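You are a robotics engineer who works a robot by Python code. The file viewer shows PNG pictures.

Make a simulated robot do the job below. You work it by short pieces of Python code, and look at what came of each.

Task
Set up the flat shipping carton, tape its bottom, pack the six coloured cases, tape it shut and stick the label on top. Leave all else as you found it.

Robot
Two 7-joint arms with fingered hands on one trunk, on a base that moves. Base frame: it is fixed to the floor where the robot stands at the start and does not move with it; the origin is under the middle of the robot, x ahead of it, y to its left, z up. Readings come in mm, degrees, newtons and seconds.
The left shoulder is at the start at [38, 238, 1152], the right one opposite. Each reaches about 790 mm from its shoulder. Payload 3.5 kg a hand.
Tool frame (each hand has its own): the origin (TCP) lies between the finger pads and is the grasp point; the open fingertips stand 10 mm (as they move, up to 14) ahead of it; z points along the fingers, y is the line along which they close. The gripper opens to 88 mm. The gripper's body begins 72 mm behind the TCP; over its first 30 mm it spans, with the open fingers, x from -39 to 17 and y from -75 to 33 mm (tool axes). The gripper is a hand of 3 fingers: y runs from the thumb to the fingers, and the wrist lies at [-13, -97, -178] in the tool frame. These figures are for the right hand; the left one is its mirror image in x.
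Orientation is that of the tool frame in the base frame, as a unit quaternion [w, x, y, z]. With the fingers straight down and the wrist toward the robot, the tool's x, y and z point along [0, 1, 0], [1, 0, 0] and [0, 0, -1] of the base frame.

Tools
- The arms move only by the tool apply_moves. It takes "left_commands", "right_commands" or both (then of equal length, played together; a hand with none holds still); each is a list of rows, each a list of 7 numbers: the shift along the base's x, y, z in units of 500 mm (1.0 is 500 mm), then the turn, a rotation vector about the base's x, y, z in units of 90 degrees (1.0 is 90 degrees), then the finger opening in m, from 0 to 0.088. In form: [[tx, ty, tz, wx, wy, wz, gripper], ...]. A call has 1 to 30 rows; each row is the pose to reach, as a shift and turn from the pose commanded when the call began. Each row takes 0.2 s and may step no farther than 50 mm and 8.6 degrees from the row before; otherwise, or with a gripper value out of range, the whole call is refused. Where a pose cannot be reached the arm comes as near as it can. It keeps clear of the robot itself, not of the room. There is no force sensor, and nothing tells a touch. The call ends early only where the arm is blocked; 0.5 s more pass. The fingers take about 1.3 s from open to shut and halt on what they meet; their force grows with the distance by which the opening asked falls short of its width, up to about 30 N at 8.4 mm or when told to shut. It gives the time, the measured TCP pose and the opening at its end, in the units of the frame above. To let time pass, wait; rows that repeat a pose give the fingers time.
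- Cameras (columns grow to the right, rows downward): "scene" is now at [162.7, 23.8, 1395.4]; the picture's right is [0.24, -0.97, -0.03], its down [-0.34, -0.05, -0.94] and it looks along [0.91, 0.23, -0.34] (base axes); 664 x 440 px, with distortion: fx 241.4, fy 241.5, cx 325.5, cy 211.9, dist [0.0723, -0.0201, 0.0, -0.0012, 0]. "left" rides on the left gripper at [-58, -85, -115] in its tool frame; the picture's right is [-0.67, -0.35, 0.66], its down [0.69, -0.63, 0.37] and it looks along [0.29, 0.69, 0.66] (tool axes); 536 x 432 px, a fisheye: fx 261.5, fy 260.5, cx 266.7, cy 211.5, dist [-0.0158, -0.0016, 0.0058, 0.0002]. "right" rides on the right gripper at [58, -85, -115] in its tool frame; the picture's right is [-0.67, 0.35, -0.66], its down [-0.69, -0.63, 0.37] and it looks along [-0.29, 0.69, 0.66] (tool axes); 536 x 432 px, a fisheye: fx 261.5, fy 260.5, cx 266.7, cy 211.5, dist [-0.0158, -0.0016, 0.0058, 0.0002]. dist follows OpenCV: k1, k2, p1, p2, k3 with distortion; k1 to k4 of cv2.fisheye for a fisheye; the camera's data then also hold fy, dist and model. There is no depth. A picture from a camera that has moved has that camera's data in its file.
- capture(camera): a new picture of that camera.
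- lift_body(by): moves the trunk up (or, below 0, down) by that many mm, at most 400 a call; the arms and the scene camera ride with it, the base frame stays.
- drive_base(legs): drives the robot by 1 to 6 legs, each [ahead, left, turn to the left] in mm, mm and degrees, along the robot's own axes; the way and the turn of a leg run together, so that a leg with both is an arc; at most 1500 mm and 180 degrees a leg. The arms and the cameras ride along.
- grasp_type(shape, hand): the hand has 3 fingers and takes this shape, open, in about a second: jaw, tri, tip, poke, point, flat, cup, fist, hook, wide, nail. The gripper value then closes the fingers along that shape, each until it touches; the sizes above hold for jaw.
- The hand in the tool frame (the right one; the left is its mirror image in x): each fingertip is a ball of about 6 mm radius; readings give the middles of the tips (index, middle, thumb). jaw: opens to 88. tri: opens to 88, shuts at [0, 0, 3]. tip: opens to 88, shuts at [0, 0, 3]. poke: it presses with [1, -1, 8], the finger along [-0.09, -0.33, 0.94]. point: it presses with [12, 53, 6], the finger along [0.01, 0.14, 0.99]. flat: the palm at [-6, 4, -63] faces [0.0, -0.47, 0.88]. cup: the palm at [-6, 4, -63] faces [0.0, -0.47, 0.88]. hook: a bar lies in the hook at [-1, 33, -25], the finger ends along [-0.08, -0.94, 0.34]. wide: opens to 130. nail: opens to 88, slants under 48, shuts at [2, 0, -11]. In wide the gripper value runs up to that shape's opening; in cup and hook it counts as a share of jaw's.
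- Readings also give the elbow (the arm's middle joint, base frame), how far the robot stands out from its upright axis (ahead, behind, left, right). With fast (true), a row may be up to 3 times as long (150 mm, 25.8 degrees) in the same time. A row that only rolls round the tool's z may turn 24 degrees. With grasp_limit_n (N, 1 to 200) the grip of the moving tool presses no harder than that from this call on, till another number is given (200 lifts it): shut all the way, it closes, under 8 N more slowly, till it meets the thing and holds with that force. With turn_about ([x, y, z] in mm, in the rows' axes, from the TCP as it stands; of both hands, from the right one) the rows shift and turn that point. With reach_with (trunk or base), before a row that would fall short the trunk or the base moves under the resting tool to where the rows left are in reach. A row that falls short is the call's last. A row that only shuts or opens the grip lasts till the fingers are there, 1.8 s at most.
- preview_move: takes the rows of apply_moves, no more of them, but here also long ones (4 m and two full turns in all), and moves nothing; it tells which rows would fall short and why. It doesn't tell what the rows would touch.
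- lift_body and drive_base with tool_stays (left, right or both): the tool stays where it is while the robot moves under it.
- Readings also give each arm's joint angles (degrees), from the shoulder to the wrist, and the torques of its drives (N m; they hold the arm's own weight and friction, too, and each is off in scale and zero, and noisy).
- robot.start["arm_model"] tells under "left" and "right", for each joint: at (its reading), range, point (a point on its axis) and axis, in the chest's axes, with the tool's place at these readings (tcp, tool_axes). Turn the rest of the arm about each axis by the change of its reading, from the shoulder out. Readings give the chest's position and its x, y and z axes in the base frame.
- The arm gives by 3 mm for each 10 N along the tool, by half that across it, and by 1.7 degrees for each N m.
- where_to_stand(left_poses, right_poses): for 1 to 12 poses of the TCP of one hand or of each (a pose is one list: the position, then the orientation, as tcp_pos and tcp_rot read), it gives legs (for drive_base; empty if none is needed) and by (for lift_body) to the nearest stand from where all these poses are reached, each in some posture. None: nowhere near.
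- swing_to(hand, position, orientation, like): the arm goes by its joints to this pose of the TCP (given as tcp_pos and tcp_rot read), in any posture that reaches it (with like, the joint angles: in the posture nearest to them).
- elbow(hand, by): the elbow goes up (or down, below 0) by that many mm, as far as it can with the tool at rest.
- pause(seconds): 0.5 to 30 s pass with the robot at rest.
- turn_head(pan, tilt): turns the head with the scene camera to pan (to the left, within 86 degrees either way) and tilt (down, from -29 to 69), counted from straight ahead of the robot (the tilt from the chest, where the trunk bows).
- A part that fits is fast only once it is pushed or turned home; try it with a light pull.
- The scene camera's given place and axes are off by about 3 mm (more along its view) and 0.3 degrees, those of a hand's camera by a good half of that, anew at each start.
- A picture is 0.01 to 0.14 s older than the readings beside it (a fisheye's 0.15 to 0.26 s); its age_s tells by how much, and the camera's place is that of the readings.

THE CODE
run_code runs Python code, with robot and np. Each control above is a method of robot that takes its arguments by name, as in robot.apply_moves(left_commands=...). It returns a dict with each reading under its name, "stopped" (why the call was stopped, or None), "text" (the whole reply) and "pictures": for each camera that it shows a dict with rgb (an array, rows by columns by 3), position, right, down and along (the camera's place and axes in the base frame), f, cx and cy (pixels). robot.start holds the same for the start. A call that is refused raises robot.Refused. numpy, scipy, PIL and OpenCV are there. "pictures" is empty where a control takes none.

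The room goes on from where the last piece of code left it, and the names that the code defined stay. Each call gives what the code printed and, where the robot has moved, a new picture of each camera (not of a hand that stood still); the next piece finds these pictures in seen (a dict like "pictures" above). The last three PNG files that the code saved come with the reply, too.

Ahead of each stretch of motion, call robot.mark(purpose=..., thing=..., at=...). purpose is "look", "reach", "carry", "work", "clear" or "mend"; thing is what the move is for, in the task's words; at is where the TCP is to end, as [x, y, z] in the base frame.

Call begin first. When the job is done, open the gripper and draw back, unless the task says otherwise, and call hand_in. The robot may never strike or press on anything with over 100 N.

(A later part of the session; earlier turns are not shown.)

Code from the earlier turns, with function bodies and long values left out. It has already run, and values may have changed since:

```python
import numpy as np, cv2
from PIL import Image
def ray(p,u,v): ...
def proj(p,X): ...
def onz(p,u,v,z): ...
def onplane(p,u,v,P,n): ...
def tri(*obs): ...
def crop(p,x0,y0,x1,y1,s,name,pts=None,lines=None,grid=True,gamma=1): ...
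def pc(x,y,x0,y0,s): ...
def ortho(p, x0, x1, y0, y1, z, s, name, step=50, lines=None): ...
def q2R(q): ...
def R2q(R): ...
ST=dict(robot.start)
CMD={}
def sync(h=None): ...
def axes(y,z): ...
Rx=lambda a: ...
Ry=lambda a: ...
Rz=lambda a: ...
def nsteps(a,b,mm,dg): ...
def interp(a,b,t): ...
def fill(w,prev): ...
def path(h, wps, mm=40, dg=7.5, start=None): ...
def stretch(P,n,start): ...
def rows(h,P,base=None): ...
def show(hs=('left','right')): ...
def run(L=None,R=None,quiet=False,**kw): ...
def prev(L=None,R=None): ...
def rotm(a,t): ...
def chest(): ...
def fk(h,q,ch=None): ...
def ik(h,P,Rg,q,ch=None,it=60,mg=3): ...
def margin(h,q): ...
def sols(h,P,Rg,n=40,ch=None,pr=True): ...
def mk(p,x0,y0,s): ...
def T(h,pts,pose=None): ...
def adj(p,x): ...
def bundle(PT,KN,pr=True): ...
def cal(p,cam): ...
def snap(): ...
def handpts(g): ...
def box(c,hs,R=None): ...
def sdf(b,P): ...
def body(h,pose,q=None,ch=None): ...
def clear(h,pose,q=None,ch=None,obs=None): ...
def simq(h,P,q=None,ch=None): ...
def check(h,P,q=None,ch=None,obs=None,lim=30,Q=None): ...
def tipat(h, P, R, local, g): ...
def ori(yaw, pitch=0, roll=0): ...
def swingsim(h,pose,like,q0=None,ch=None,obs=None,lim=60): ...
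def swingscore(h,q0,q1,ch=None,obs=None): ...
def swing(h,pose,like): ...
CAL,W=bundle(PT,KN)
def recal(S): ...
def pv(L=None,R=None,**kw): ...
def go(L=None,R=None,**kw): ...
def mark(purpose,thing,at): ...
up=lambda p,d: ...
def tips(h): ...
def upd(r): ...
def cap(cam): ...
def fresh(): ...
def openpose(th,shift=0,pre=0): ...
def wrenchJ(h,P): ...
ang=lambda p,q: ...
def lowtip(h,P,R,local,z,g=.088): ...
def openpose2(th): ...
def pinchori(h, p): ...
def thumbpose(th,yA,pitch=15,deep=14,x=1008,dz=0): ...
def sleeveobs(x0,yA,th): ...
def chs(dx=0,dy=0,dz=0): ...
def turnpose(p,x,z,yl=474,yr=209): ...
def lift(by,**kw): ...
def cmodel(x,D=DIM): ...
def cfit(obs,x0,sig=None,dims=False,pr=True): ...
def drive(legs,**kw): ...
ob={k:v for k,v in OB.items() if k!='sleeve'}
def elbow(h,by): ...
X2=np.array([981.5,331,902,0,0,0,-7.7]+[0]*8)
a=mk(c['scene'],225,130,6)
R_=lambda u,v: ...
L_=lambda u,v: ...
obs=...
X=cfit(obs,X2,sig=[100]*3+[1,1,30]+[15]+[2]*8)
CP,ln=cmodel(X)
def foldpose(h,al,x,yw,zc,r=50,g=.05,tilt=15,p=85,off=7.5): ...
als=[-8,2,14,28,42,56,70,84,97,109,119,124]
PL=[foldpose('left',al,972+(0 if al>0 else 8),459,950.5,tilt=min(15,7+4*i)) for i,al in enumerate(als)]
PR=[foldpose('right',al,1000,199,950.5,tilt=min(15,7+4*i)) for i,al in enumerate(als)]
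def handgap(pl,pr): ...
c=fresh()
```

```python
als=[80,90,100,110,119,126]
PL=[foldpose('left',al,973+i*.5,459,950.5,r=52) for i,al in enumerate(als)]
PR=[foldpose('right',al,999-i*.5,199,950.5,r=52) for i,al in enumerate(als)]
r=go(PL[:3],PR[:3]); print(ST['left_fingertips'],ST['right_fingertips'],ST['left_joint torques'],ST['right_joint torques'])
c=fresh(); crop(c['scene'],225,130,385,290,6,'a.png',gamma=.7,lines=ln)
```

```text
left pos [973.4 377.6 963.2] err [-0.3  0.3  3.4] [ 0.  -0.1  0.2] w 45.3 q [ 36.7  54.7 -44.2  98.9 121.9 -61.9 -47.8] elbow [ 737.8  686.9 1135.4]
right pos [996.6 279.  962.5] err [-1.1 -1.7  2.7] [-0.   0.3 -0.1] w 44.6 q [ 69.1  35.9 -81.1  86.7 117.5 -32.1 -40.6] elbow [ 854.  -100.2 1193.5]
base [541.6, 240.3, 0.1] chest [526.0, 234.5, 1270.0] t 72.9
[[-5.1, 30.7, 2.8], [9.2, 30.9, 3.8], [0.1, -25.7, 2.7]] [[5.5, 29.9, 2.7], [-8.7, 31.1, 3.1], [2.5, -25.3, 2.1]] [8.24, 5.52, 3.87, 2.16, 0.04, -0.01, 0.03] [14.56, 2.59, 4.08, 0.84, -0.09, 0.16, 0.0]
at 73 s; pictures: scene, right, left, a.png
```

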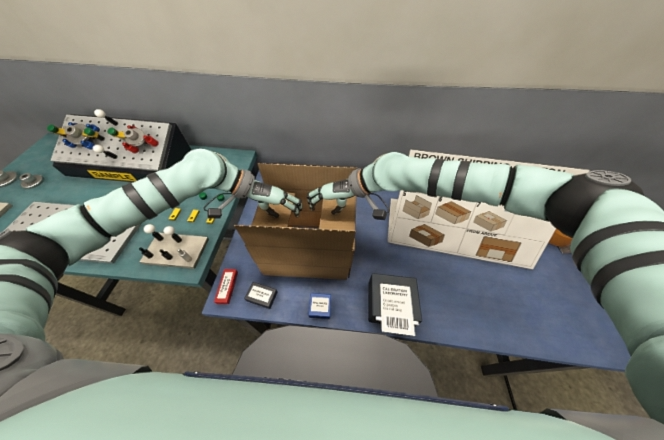

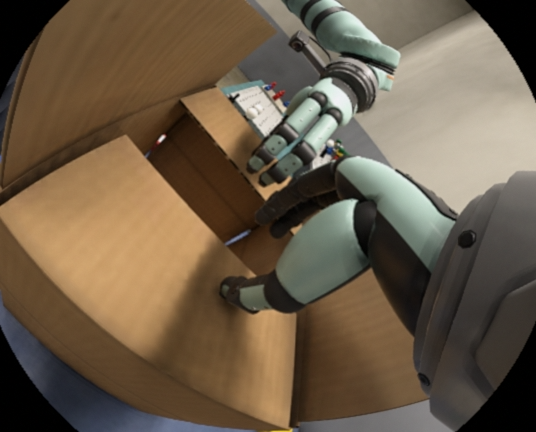

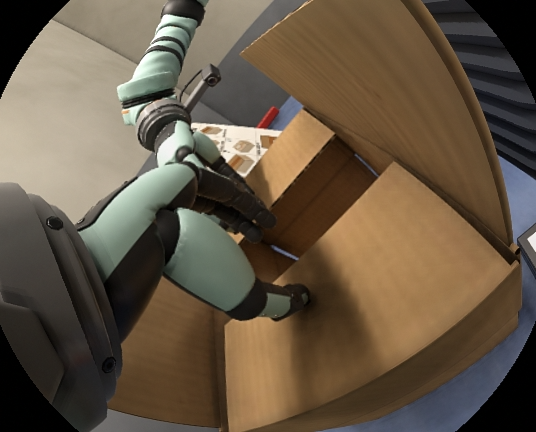

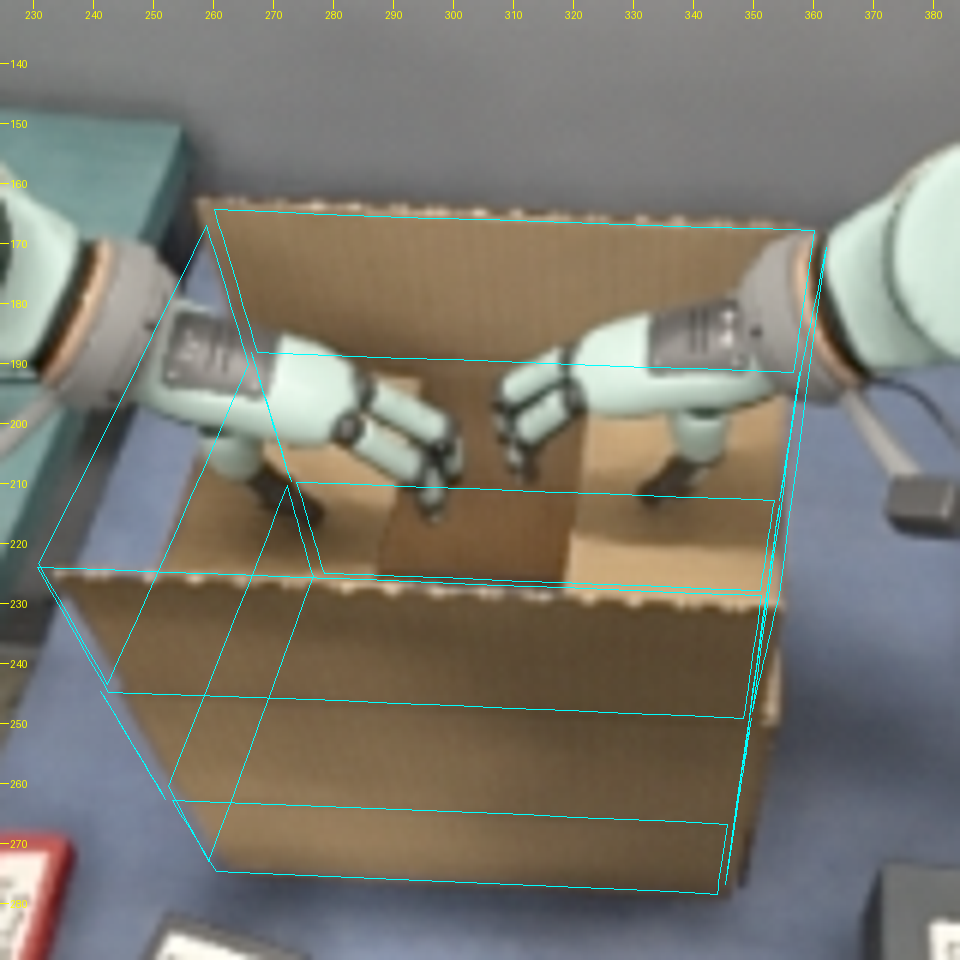

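```python
seq=[(110,53,14),(121,54,12),(131,55,10),(140,56,8),(148,57,6),(150,57,6)]
PL=[foldpose('left',al,975,459,950.5,r=r_,tilt=t) for al,r_,t in seq]
PR=[foldpose('right',al,998,199,950.5,r=r_,tilt=t) for al,r_,t in seq]
print([handgap(a_,b_)[0] for a_,b_ in zip(PL,PR)])
r=go(PL,PR); print(ST['left_fingertips'],ST['right_fingertips'],ST['left_joint torques'],ST['right_joint torques']); print(tips('left'),tips('right'))
c=fresh(); crop(c['scene'],225,130,385,290,6,'a.png',gamma=.7,lines=ln)
```

```text
[10, 11, 15, 21, 29, 32]
left pos [973.3 394.3 912.5] err [-1.4  0.8  1.4] [ 0.2 -0.1 -0. ] w 53.2 q [ 37.9  53.  -49.6  95.5 112.8 -62.5 -45.2] elbow [ 743.7  680.4 1132.7]
right pos [997.2 264.  910.3] err [-0.5 -0.5 -0.8] [ 0.1 -0.  -0.3] w 50.6 q [ 71.9  32.4 -89.6  82.1 112.5 -31.5 -35.8] elbow [ 862.6  -80.  1199.8]
base [541.6, 240.3, 0.1] chest [525.2, 234.8, 1269.9] t 74.6
[[-5.1, 30.7, 2.8], [9.2, 30.9, 3.8], [0.0, -34.1, 2.7]] [[5.5, 29.9, 2.7], [-8.7, 31.1, 3.1], [-1.6, -33.0, 2.0]] [9.28, 6.84, 4.38, 1.25, -0.26, -0.16, 0.01] [15.88, 3.82, 3.91, -0.04, -0.01, -0.33, -0.02]
[[968.5 363.4 912.4]
 [982.8 363.3 912.7]
 [973.6 427.9 906.3]] [[ 992.1  294.1  910.3]
 [1006.3  295.1  911.3]
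 [ 998.8  231.4  905. ]]
at 75 s; pictures: scene, right, left, a.png
```

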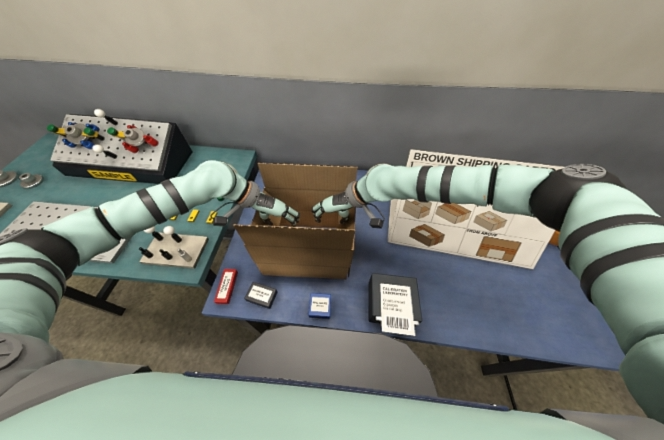

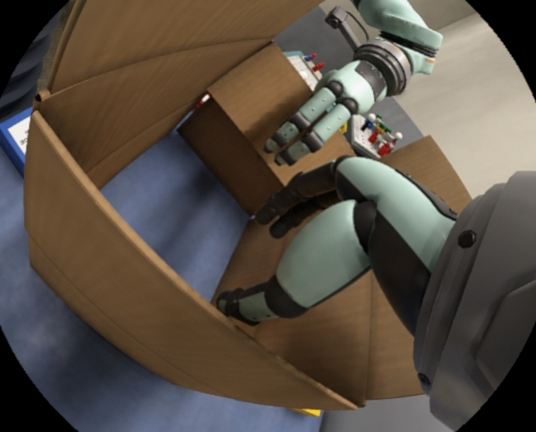

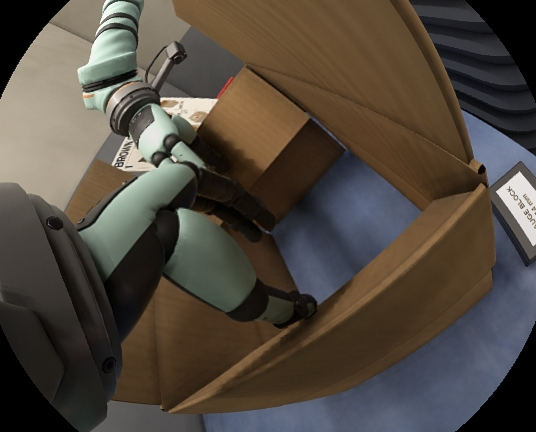

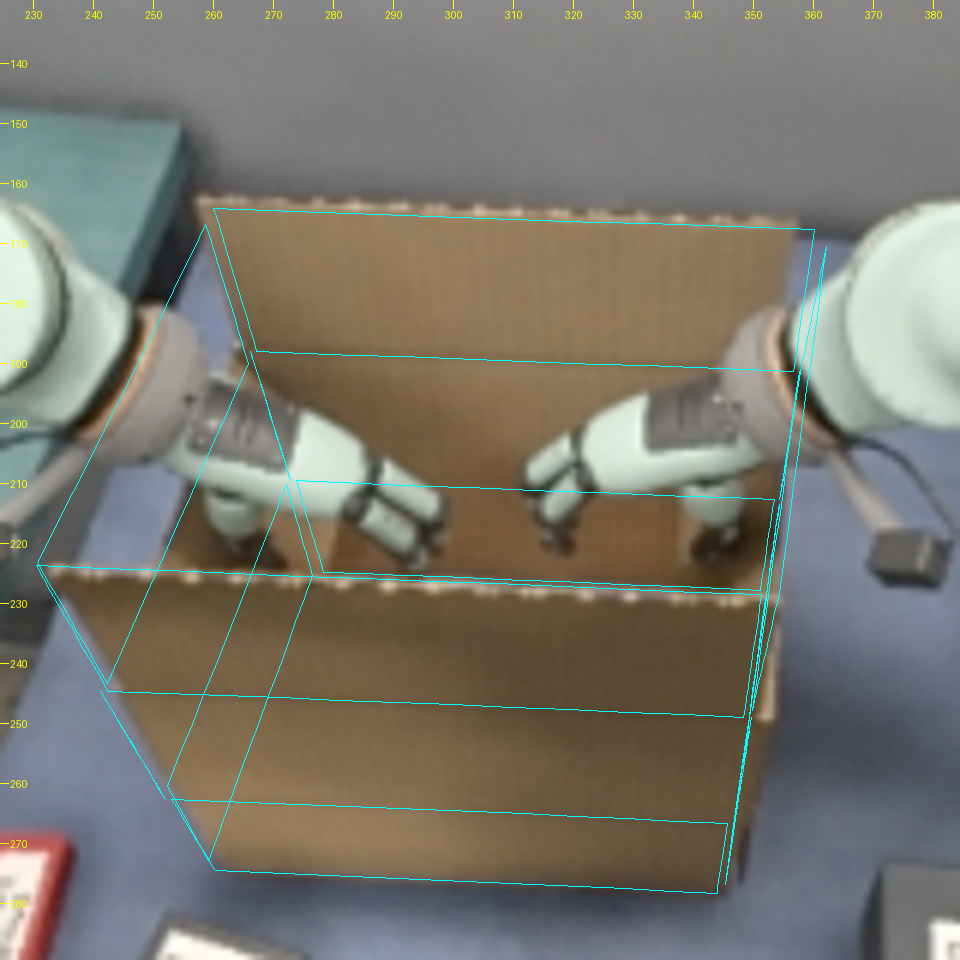

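```python
seq=[(138,54,8),(122,52,11),(105,51,14),(90,50,15),(76,50,15)]
PL=[foldpose('left',al,975,460,950.5,r=r_,tilt=t) for al,r_,t in seq]
PR=[foldpose('right',al,998,198,950.5,r=r_,tilt=t) for al,r_,t in seq]
mark('clear','short bottom flaps',PR[-1][0])
r=go(PL,PR); print(ST['left_fingertips'],ST['right_fingertips'],ST['left_joint torques'],ST['right_joint torques']); print(tips('left'),tips('right'))
c=fresh(); crop(c['scene'],225,130,385,290,6,'a.png',gamma=.7,lines=ln)
```

```text
left pos [975.7 385.2 982.3] err [1.  1.1 1.5] [-0.1 -0.1  0.2] w 49.4 q [ 37.6  56.6 -43.  100.1 124.  -63.3 -46.5] elbow [ 741.3  691.1 1145.8]
right pos [998.8 270.1 979.4] err [ 1.1 -3.8 -1.4] [-0.2 -0.1  0.2] w 48.8 q [ 71.3  38.3 -81.9  89.1 119.1 -32.1 -40. ] elbow [ 858.4 -108.8 1213.1]
base [541.6, 240.3, 0.1] chest [526.1, 234.2, 1269.7] t 76.9
[[-5.1, 30.7, 2.8], [9.2, 30.9, 3.8], [-0.5, -33.0, 2.2]] [[5.5, 29.9, 2.7], [-8.7, 31.1, 3.1], [1.1, -32.1, 2.1]] [10.6, 6.09, 5.29, 2.16, 0.31, 0.24, 0.03] [16.53, 3.01, 5.42, 1.18, 0.12, 0.59, 0.13]
[[970.9 354.7 987.2]
 [985.3 354.6 987.5]
 [975.3 416.5 971.6]] [[ 993.5  299.8  984. ]
 [1007.6  300.8  985.1]
 [ 998.   239.6  969.1]]
at 77 s; pictures: scene, right, left, a.png
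```

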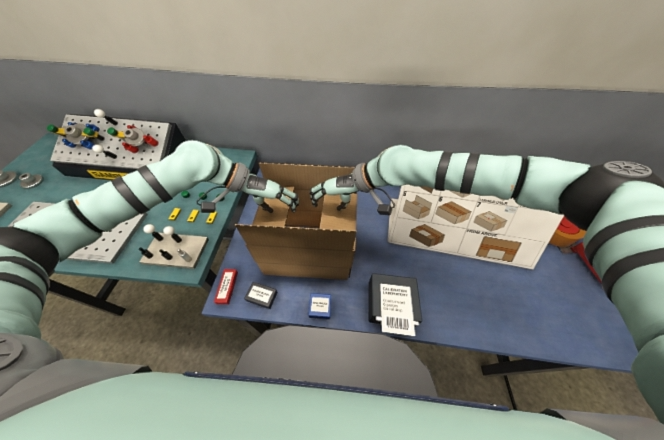

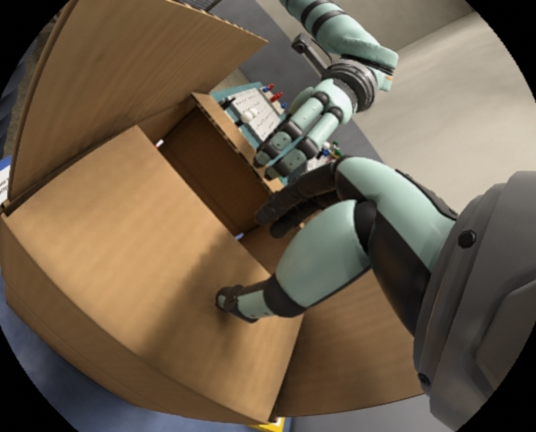

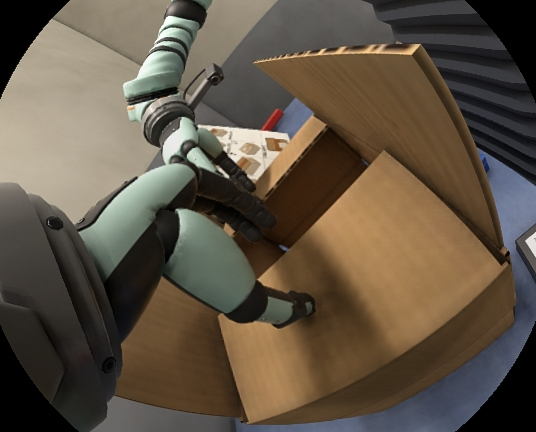

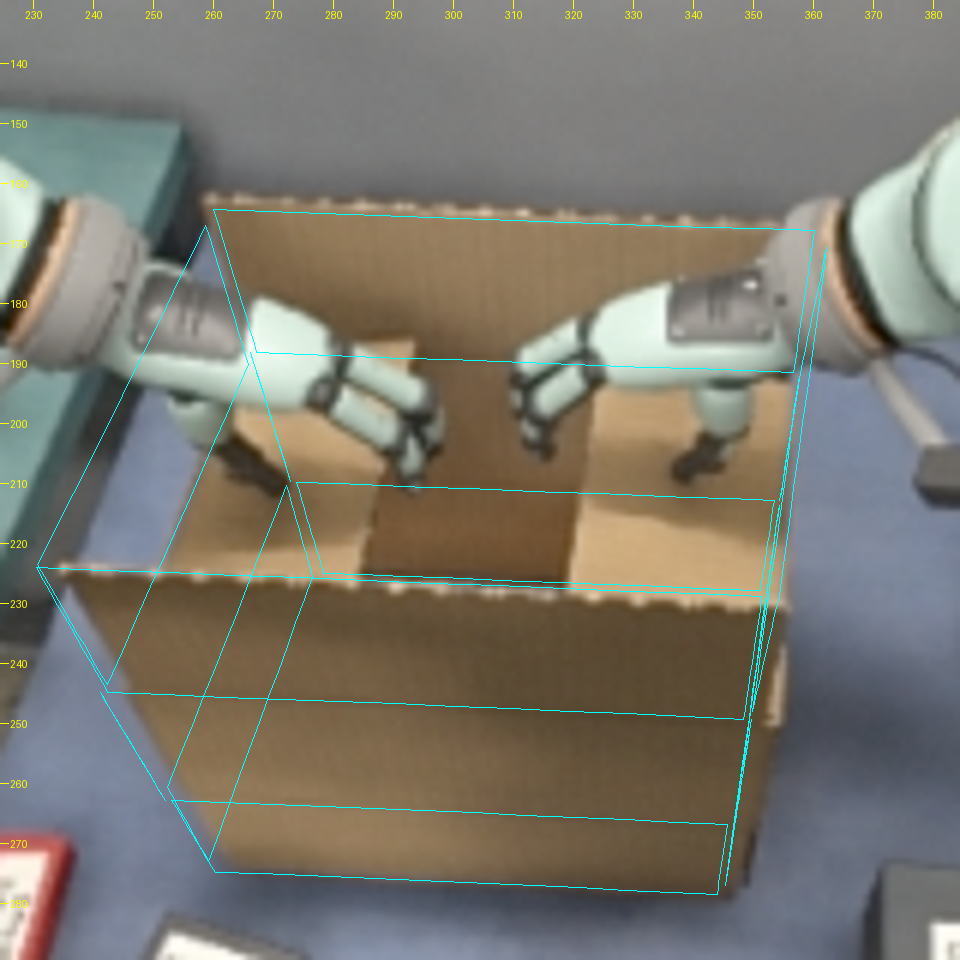

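```python
seq=[(64,51,15),(52,53,15),(44,54,15)]
PL=[foldpose('left',al,975,460,950.5,r=r_,tilt=t) for al,r_,t in seq]
PR=[foldpose('right',al,998,198,950.5,r=r_,tilt=t) for al,r_,t in seq]
mark('clear','short bottom flaps',PR[-1][0])
r=go(PL,PR); print(ST['left_fingertips'],ST['right_fingertips'],ST['left_joint torques'],ST['right_joint torques']); print(tips('left'),tips('right'))
c=fresh(); crop(c['scene'],225,130,385,290,6,'a.png',gamma=.7)
```

```text
left pos [ 976.3  400.4 1005.7] err [1.6 1.7 0.2] [-0.1 -0.1  0.2] w 49.4 q [ 38.2  60.  -41.1 101.5 127.9 -65.5 -45.7] elbow [ 736.   706.3 1163.8]
right pos [ 998.1  256.9 1004.8] err [ 0.4 -2.4 -0.7] [-0.2 -0.1  0.2] w 48.8 q [ 73.1  42.3 -80.9  93.1 120.2 -33.7 -37.8] elbow [ 854.6 -125.9 1227.2]
base [541.6, 240.3, 0.1] chest [526.1, 234.1, 1269.7] t 78.0
[[-5.1, 30.7, 2.8], [9.2, 30.9, 3.8], [-0.5, -33.0, 2.2]] [[5.5, 29.9, 2.7], [-8.7, 31.1, 3.1], [1.1, -32.1, 2.1]] [9.7, 7.19, 5.47, 1.73, 0.39, 0.26, 0.0] [16.36, 2.99, 5.55, 0.76, 0.19, 0.37, 0.02]
[[ 971.5  369.9 1010.6]
 [ 985.9  369.8 1010.9]
 [ 975.9  431.7  995. ]] [[ 992.8  286.6 1009.4]
 [1006.9  287.6 1010.5]
 [ 997.3  226.4  994.5]]
at 78 s; pictures: scene, right, left, a.png
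```

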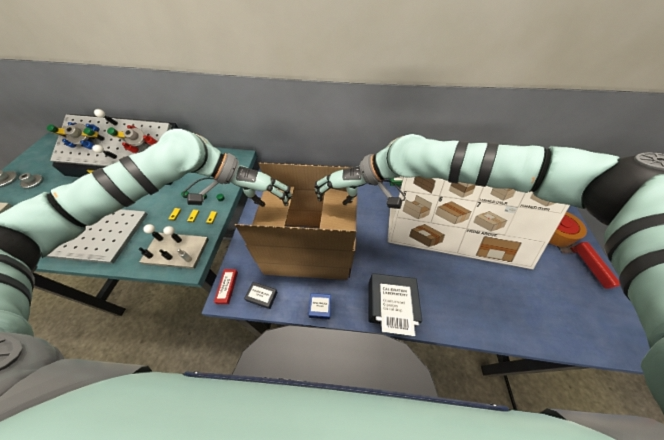

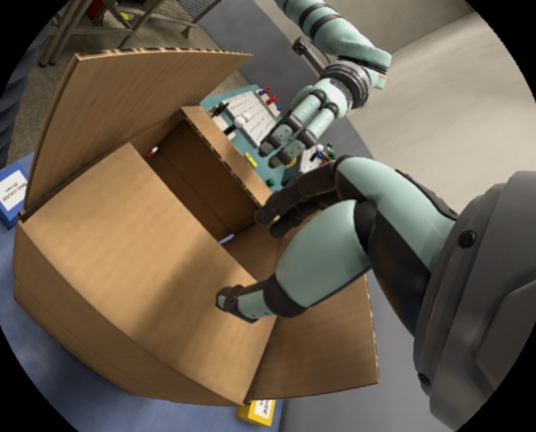

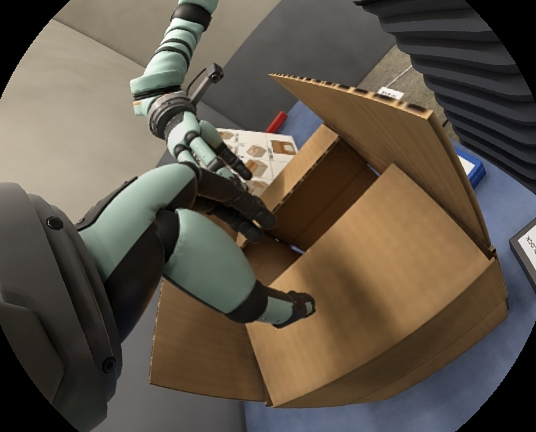

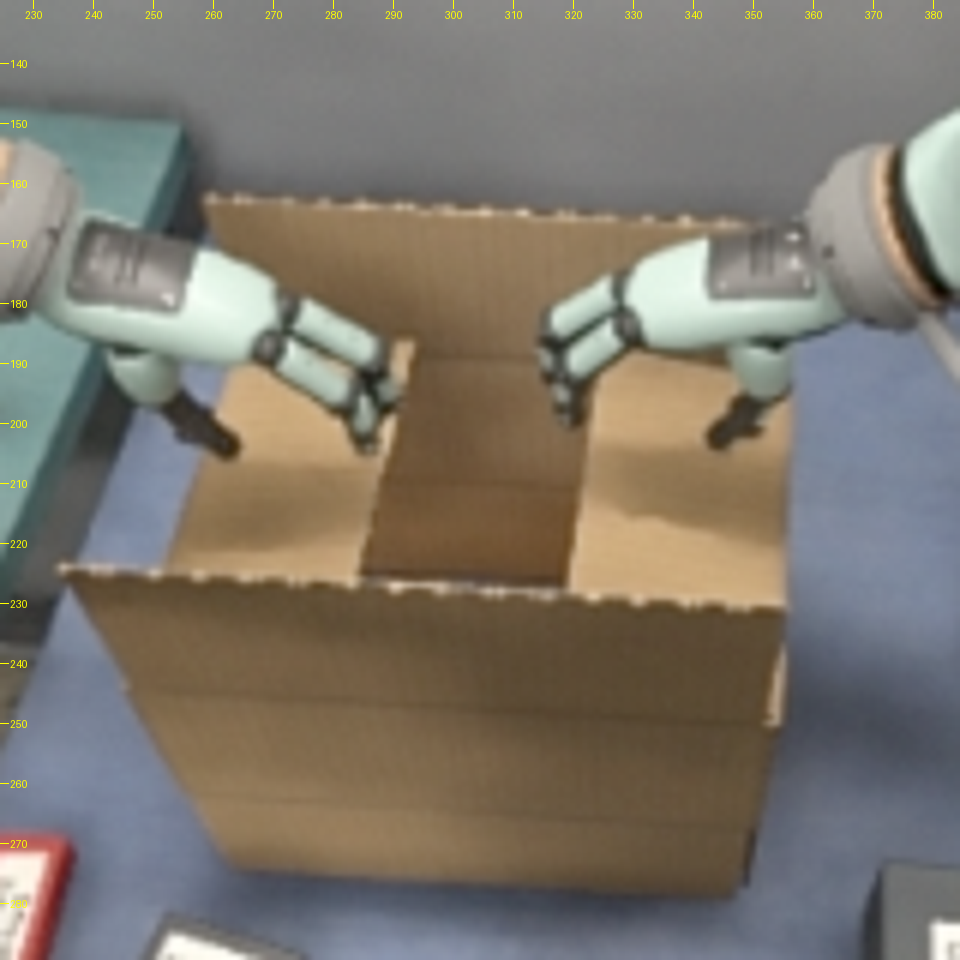

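```python
a=mk(c['scene'],225,130,6); R_=lambda u,v:(c['right'],u,v); L_=lambda u,v:(c['left'],u,v)
obs=[('Ful',a(205,200)),('Nul',a(59,569)),('Nur',a(788,608)),('Ndl',a(228,868)),('Ndr',a(732,899)),('Rdn',a(748,886)),('Luf',a(415,342)),
('Nur',R_(75,55)),('Nul',R_(251,55)),('Run',R_(130,143)),('Lun',R_(181,108)),('Fur',R_(378,382)),('Rdf',R_(135,393)),
('Lun',L_(394,165)),('Run',L_(324,125)),('Nur',L_(270,75)),('Nul',L_(430,113)),('Ful',L_(151,383))]
X=cfit(obs,[979,327,902,0,0,1,-2,0,0,77,77,0,0,0,0],sig=[100]*3+[1,1,30]+[15]+[3,3,20,20]+[2]*4); CP,ln=cmodel(X)
def majpose(h,al,X,r=52,dy=19,g=.05,p=85,tilt=3,off=7.,dz=0):
    t=np.radians(al); s=1 if h=='right' else -1; Rc=Rz(X[5])
    lead=[-9,g*500+6,3] if h=='right' else [5.3,g*500+6,3]
    loc=np.array([-s*(91.75-r*np.sin(t)+off*np.cos(t)),s*(g*500+6-dy),51.5+r*np.cos(t)+off*np.sin(t)+dz])
    return tipat(h,X[:3]+Rc.apply(loc),Rc*Rx(s*tilt)*pinchori(h,p),lead,g)
als=[-4,6,19,33,47,61,74,84,91,94]
FL=[majpose('left',al,X) for al in als];FR=[majpose('right',al,X) for al in als]
oL=up(majpose('left',-10,X),[0,0,0]); oR=up(majpose('right',-10,X),[0,0,0])
PL=path('left',[[np.array([1000,395,1058.]),None,None],[np.array([oL[0][0]-10,360,1064]),oL[1],None],up(oL,[0,0,35]),oL],mm=35)
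PR=path('right',[[np.array([965,262,1058.]),None,None],[np.array([oR[0][0]+10,295,1064]),oR[1],None],up(oR,[0,0,35]),oR],mm=35)
n=max(len(PL),len(PR)); PL=stretch(PL,n,CMD['left']);PR=stretch(PR,n,CMD['right'])
def flapobs(X,which):
    CP,_=cmodel(X); o={}
    for w in which:
        e=('r','l') if w[0] in'NF' else('n','f'); a0,a1,b0=CP[w+e[0]+'c'],CP[w+e[1]+'c'],CP[w+e[0]]
        o[w]=box((a1+b0)/2,[1.5,np.linalg.norm(a1-a0)/2,np.linalg.norm(b0-a0)/2],axes(a1-a0,b0-a0))
    return o
o2=flapobs(X,['Nu','Fu','Lu','Ru'])
check('left',PL,obs=o2);check('right',PR,obs=o2);check('left',PL+FL,obs=ob);check('right',PR+FR,obs=ob)
print([handgap(a_,b_)[0] for a_,b_ in zip(PL+FL,PR+FR)],handgap(FL[-1],FR[-1])); print(pv(PL+FL,PR+FR))
```

```text
pos [979.7 327.  903.4] rot [-0.2  0.   0.8] skew -2.1 flaps [-2.8 -0.4 77.1 70.9 -0.1  0.   0.   0.2]
res {'Fuls': 0.1, 'Nuls': 0.5, 'Nurs': 0.7, 'Ndls': 1.4, 'Ndrs': 0.6, 'Rdns': 0.6, 'Lufs': 0.3, 'Nurr': 3.1, 'Nulr': 1.0, 'Runr': 8.3, 'Lunr': 2.8, 'Furr': 1.3, 'Rdfr': 3.0, 'Lunl': 3.4, 'Runl': 5.3, 'Nurl': 2.2, 'Null': 0.8, 'Full': 2.6}
left n 7 ik err 0.0 @ 4 margin 31 qend [ 62.  40. -52.  69. 123. -77. -41.]
  clear: {'Fu': (-2, 'index', 6)}
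right n 7 ik err 0.0 @ 4 margin 26 qend [  95.   34. -102.  116.   67.  -29.   35.]
  clear: {'Nu': (4, 'mid', 6)}
left n 17 ik err 0.002 @ 9 margin 31 qend [ 52.  46. -54.  88. 113. -67. -36.]
  clear: {}
right n 17 ik err 0.002 @ 13 margin 26 qend [  96.   27. -112.   97.   93.  -13.   -0.]
  clear: {}
[50, 49, 65, 112, 158, 157, 157, 149, 135, 119, 100, 79, 61, 50, 44, 41, 41] (41, 'index', 'palm')
every row is in reach
left fingertips at the last pose, as now bent (base frame): [[1020.0, 316.0, 959.0], [1034.0, 317.0, 959.0], [1024.0, 380.0, 957.0]]
right fingertips at the last pose, as now bent (base frame): [[927.0, 336.0, 957.0], [940.0, 337.0, 958.0], [931.0, 274.0, 955.0]]
at 78 s; pictures: scene
```

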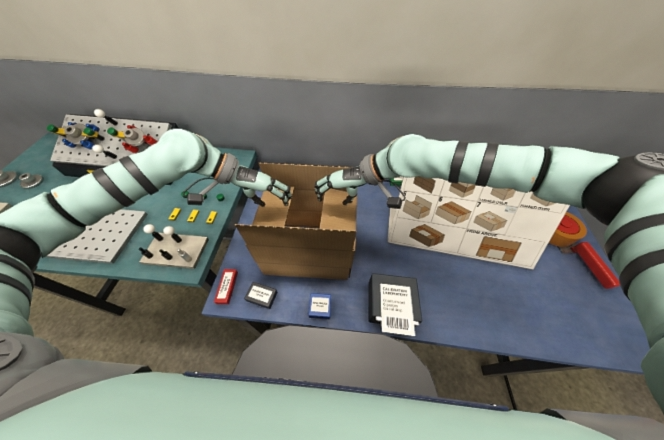

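```python
X[7:9]=0
oL=up(majpose('left',-10,X),[8,0,0]); oR=up(majpose('right',-10,X),[-3,0,0])
PL=path('left',[[np.array([1000,395,1058.]),None,None],[np.array([oL[0][0]-10,360,1064]),oL[1],None],up(oL,[2,0,35]),oL],mm=35)
PR=path('right',[[np.array([965,262,1058.]),None,None],[np.array([oR[0][0]+10,295,1064]),oR[1],None],up(oR,[0,0,35]),oR],mm=35)
n=max(len(PL),len(PR)); PL=stretch(PL,n,CMD['left']);PR=stretch(PR,n,CMD['right'])
check('left',PL,obs=o2)
als=[-3,7,19,32,45,58,70,80,87,90]
FL=[majpose('left',al,X) for al in als];FR=[majpose('right',al,X) for al in als]
mark('work','long bottom flaps',FR[-1][0])
r=go(PL+FL[:6],PR+FR[:6]); print(ST['left_joint torques'],ST['right_joint torques'])
c=fresh(); crop(c['scene'],225,130,385,290,6,'a.png',gamma=.7)
```

```text
left n 8 ik err 0.001 @ 7 margin 31 qend [ 63.  39. -52.  66. 123. -77. -42.]
  clear: {'Fu': (6, 'index', 7)}
STOPPED stopped in row 14 (right hand): the arm was blocked; the commanded pose is now the measured one
clock: 81.1
left_tcp_pos: [1065.8, 350.6, 1008.0]
left_tcp_rot: [0.026, 0.999, 0.028, 0.033]
left_width: 50.8
left_shape: jaw
left_fingertips: [[-3.1, 31.3, 3.3], [9.1, 30.8, 3.4], [2.9, -31.3, 2.0]]
left_joint angles: [59.6, 46.0, -53.3, 80.9, 120.2, -72.8, -33.1]
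left_joint torques: [7.04, 1.38, 0.6, 5.91, 2.72, -1.78, 0.53]
left_elbow: [828.1, 626.6, 1184.7]
right_tcp_pos: [884.6, 307.0, 1006.5]
right_tcp_rot: [0.024, -0.03, 0.999, 0.038]
right_width: 52.6
right_shape: jaw
right_fingertips: [[6.4, 30.2, 3.0], [-7.1, 31.4, 3.8], [0.9, -32.2, 2.9]]
right_joint angles: [97.1, 34.3, -103.9, 110.8, 85.6, -21.2, 12.2]
right_joint torques: [16.92, 8.83, 3.11, -8.77, -1.13, -2.46, -0.82]
right_elbow: [878.5, -48.0, 1326.9]
left joints allow a turn about the tool's z of: [210.0, -140.0]
right joints allow a turn about the tool's z of: [0.0, 0.0]
trunk travel left (down, up): [-343.0, 111.0]
robot x, y, heading: [541.6, 240.3, 0.1]
stands out: [574.0, 263.0, 468.0, 348.0]
chest position: [527.1, 234.2, 1267.6]
chest axes: [[0.9993, -0.0022, -0.0385], [0.0021, 1.0, -0.0005], [0.0385, 0.0004, 0.9993]]
head pan, tilt: [4.9, 52.0]
stopped in row 14 (right hand): the arm was blocked; the commanded pose is now the measured one
left pos [1065.8  350.6 1008. ] err [30.   3.7 17.7] [-0.1  1.3  2.3] w 50.8 q [ 59.6  46.  -53.3  80.9 120.2 -72.8 -33.1] elbow [ 828.1  626.6 1184.7]
right pos [ 884.6  307.  1006.5] err [-34.8  -0.1  17.5] [1.2 2.2 2.9] w 52.6 q [  97.1   34.3 -103.9  110.8   85.6  -21.2   12.2] elbow [ 878.5  -48.  1326.9]
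base [541.6, 240.3, 0.1] chest [527.1, 234.2, 1267.6] t 81.1
[7.04, 1.38, 0.6, 5.91, 2.72, -1.78, 0.53] [16.92, 8.83, 3.11, -8.77, -1.13, -2.46, -0.82]
at 81 s; pictures: scene, right, left, a.png
```

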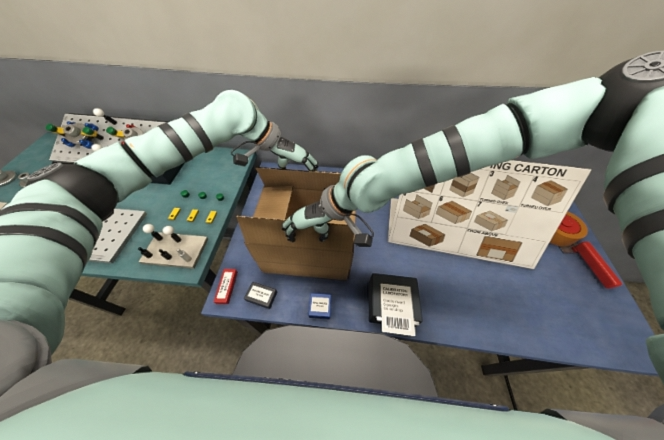

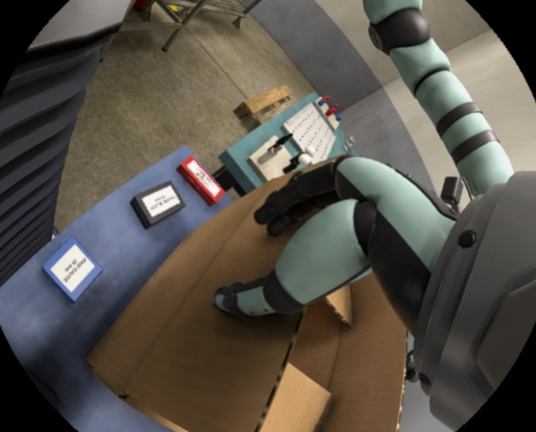

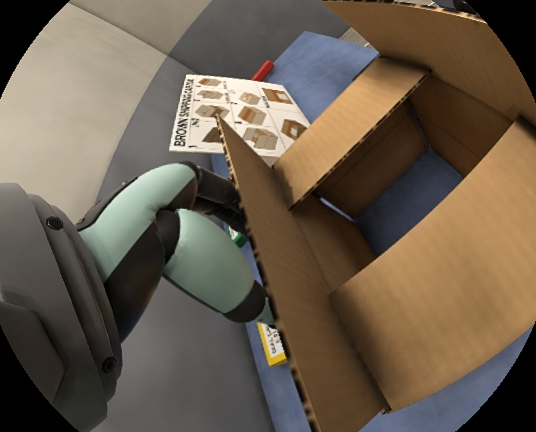

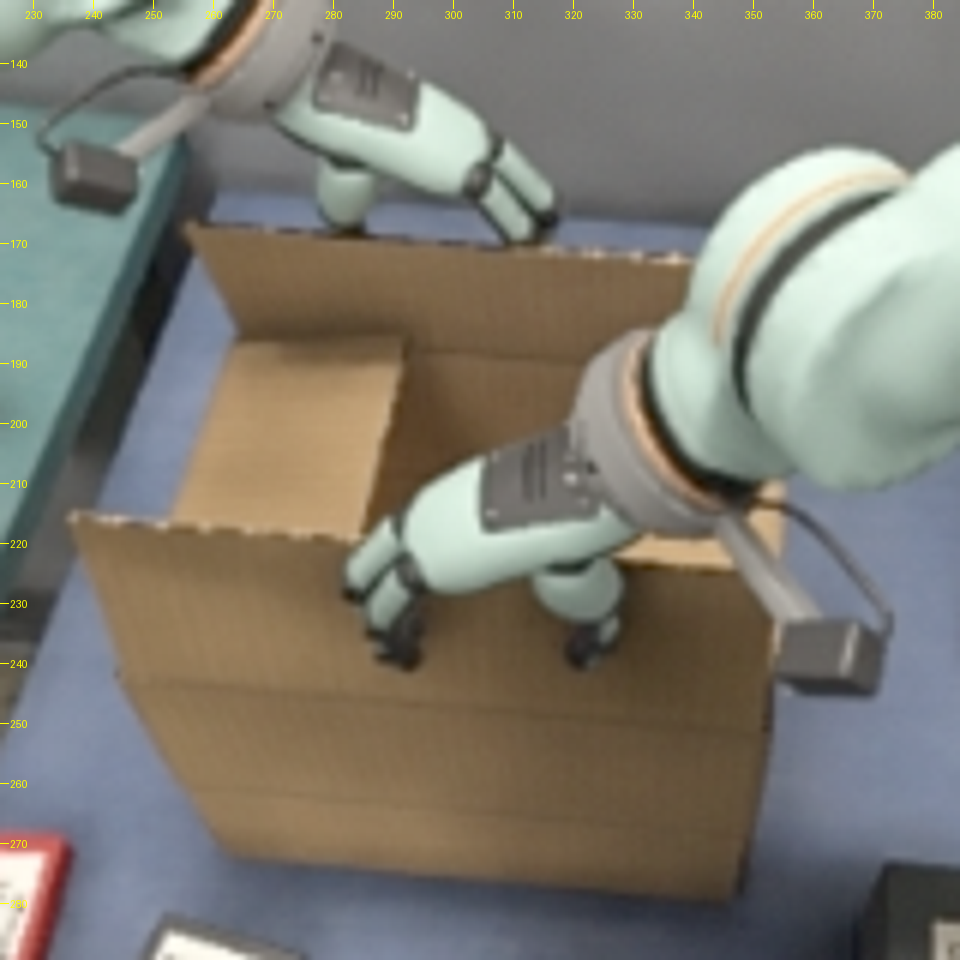

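```python
sync()
PL=path('left',[up(CMD['left'],[16,0,6])+[8],up(CMD['left'],[24,10,70])+[30],[np.array([1020,420,1095.]),pinchori('left',75),None,35]])
PR=path('right',[up(CMD['right'],[-16,0,6])+[8],up(CMD['right'],[-22,-10,70])+[30],[np.array([880,200,1095.]),pinchori('right',70),None,35]])
n=max(len(PL),len(PR)); print(len(PL),len(PR)); PL+= [PL[-1]]*(n-len(PL)); PR+=[PR[-1]]*(n-len(PR))
check('left',PL,obs=ob);check('right',PR,obs=ob)
mark('mend','long bottom flaps',PR[-1][0])
r=go(PL,PR); print(ST['left_joint torques'],ST['right_joint torques'])
c=fresh(); crop(c['scene'],225,130,385,290,6,'a.png',gamma=.7,lines=ln)
```

```text
9 9
left n 9 ik err 0.002 @ 5 margin 35 qend [ 57.  66. -46. 104. 121. -73. -32.]
  clear: {}
right n 9 ik err 0.001 @ 2 margin 7 qend [ 107.   59. -104.  137.   64.  -35.   35.]
  clear: {}
left pos [1013.   421.4 1095. ] err [-7.   1.4  0. ] [ 0.4 -0.8 -0.6] w 48.6 q [ 55.6  66.9 -44.9 106.5 120.  -72.7 -30.8] elbow [ 765.2  706.6 1235.8]
right pos [ 884.   199.  1092.6] err [ 4.  -1.  -2.4] [-0.2 -0.6 -1.1] w 49.2 q [ 103.8   59.4 -100.4  137.5   64.6  -39.3   35.6] elbow [ 822.7 -158.  1385.7]
base [541.6, 240.3, 0.1] chest [525.6, 234.7, 1267.6] t 84.2
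[11.09, 5.46, 5.76, 0.21, 0.2, 0.21, -0.03] [12.54, 1.98, 4.29, -0.65, 0.01, 0.3, 0.02]
at 84 s; pictures: scene, right, left, a.png
```

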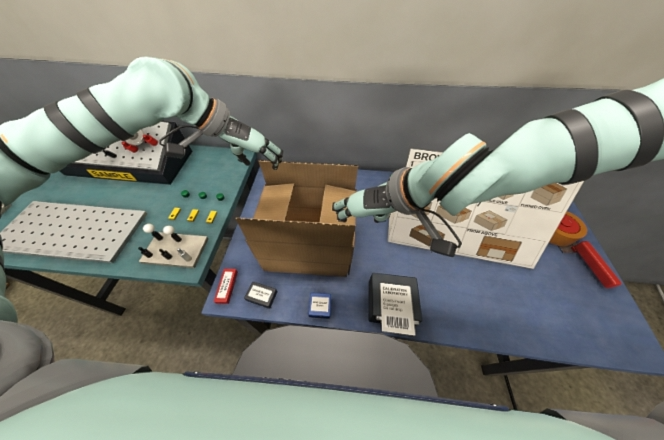

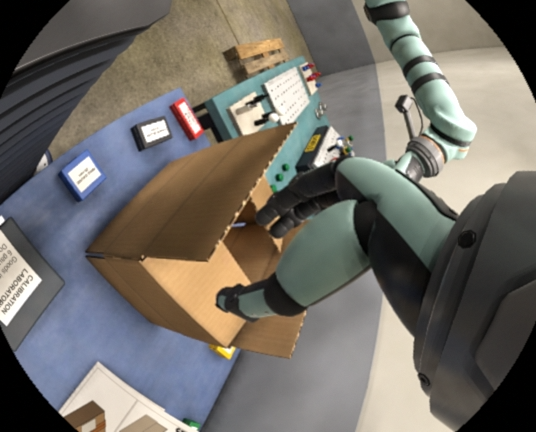

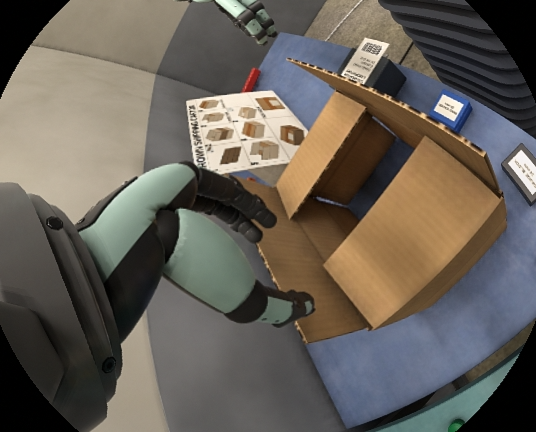

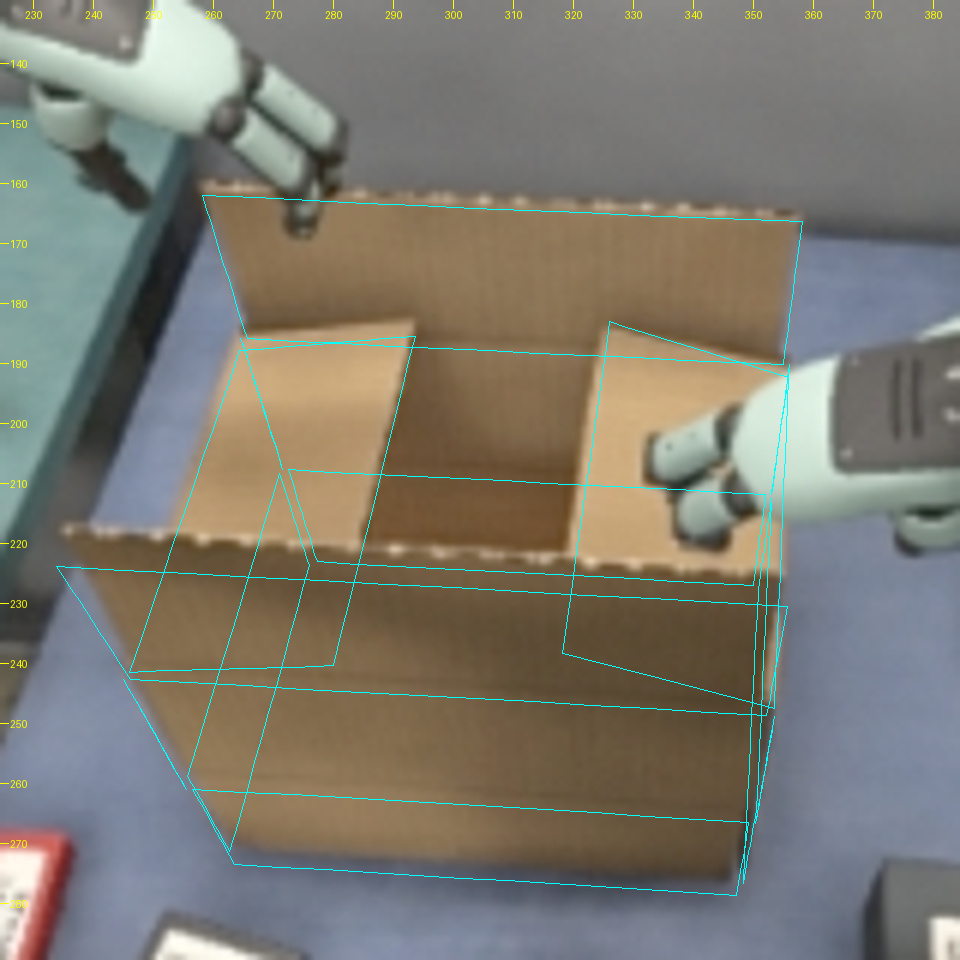

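```python
sync()
# torso front from the left camera silhouette
for uv in((450,112),(400,55),(500,150)): 
    o,d=ray(c['left'],*uv); print([ (o+d*(y-o[1])/d[1]).round() for y in(300,240)])
mark('reach','tape gun',[1000,-505,900])
r=elbow('right',-190)
r=drive([[-35,-120,0],[0,-400,0]])
r=upd(robot.turn_head(pan=-15,tilt=48))
c=fresh()
```

```text
[array([818., 300., 819.]), array([786., 240., 711.])]
[array([829., 300., 978.]), array([799., 240., 916.])]
[array([729., 300., 463.]), array([671., 240., 251.])]
right pos [ 884.5  198.9 1092.2] err [ 0.5 -0.1 -0.4] [-0.2  0.1  0.1] w 49.2 q [ 61.   50.5 -53.6 136.7  84.5 -79.5  22. ] elbow [ 817.9 -178.6 1206. ]
base [541.6, 240.3, 0.1] chest [525.9, 234.7, 1268.0] t 85.7
left pos [ 977.3 -109.2 1094.5] err [0. 0. 0.] [0. 0. 0.] w 48.6 q [ 55.7  67.1 -45.4 106.4 120.3 -71.9 -31.5] elbow [ 731.6  182.8 1237.9]
right pos [ 846.  -330.3 1093. ] err [0. 0. 0.] [0. 0. 0.] w 49.2 q [ 61.1  50.5 -53.7 136.7  84.4 -79.4  22.1] elbow [ 776.  -703.5 1205.3]
base [504.5, -289.2, -0.8] chest [488.2, -292.1, 1266.8] t 89.6
took 3.9
at 91 s; pictures: scene, right, left
```

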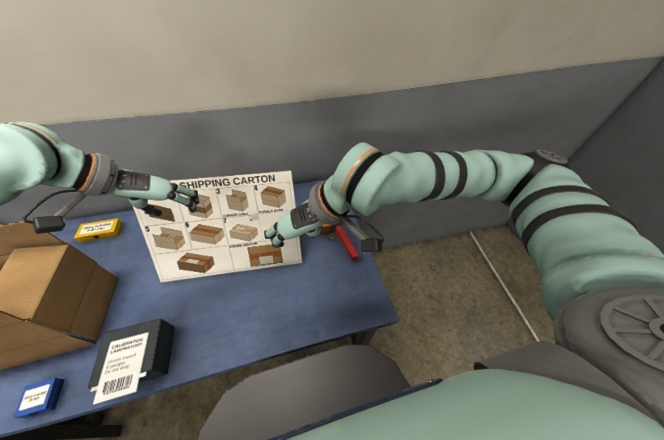

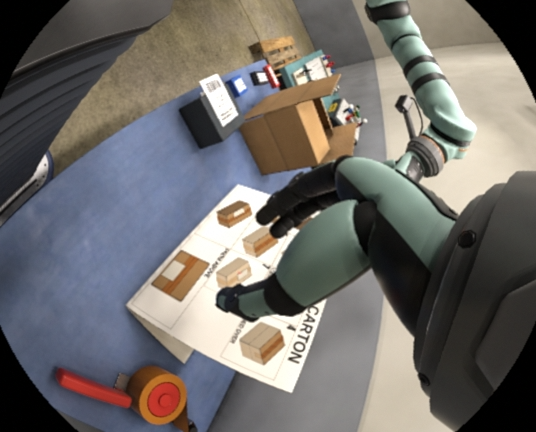

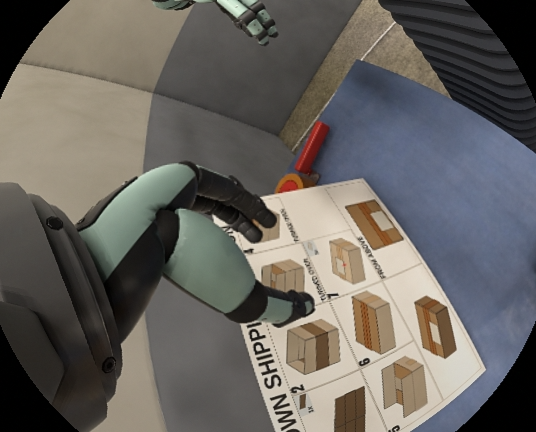

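```python
def rect(p,O,U,V,w,h,s,name,gamma=1):
    U=np.array(U,float)/np.linalg.norm(U); V=np.array(V,float)/np.linalg.norm(V)
    a,b=np.meshgrid(np.arange(0,w,1/s),np.arange(0,h,1/s)); P=np.array(O)+a[...,None]*U+b[...,None]*V
    q=proj(p,P.reshape(-1,3)).reshape(a.shape+(2,)).astype(np.float32); im=cv2.remap(p['rgb'],q[...,0],q[...,1],cv2.INTER_CUBIC)
    Image.fromarray((255*(im/255.)**gamma).astype(np.uint8)).save(name)
rect(c['left'],W['cardTL'],W['cardBR']-W['cardBL'],W['cardBL']-W['cardTL'],425,305,3.4,'a.png')
crop(c['right'],40,340,230,432,8,'b.png',gamma=.8)
c5=c
```

```text
at 91 s; pictures: a.png, b.png
```

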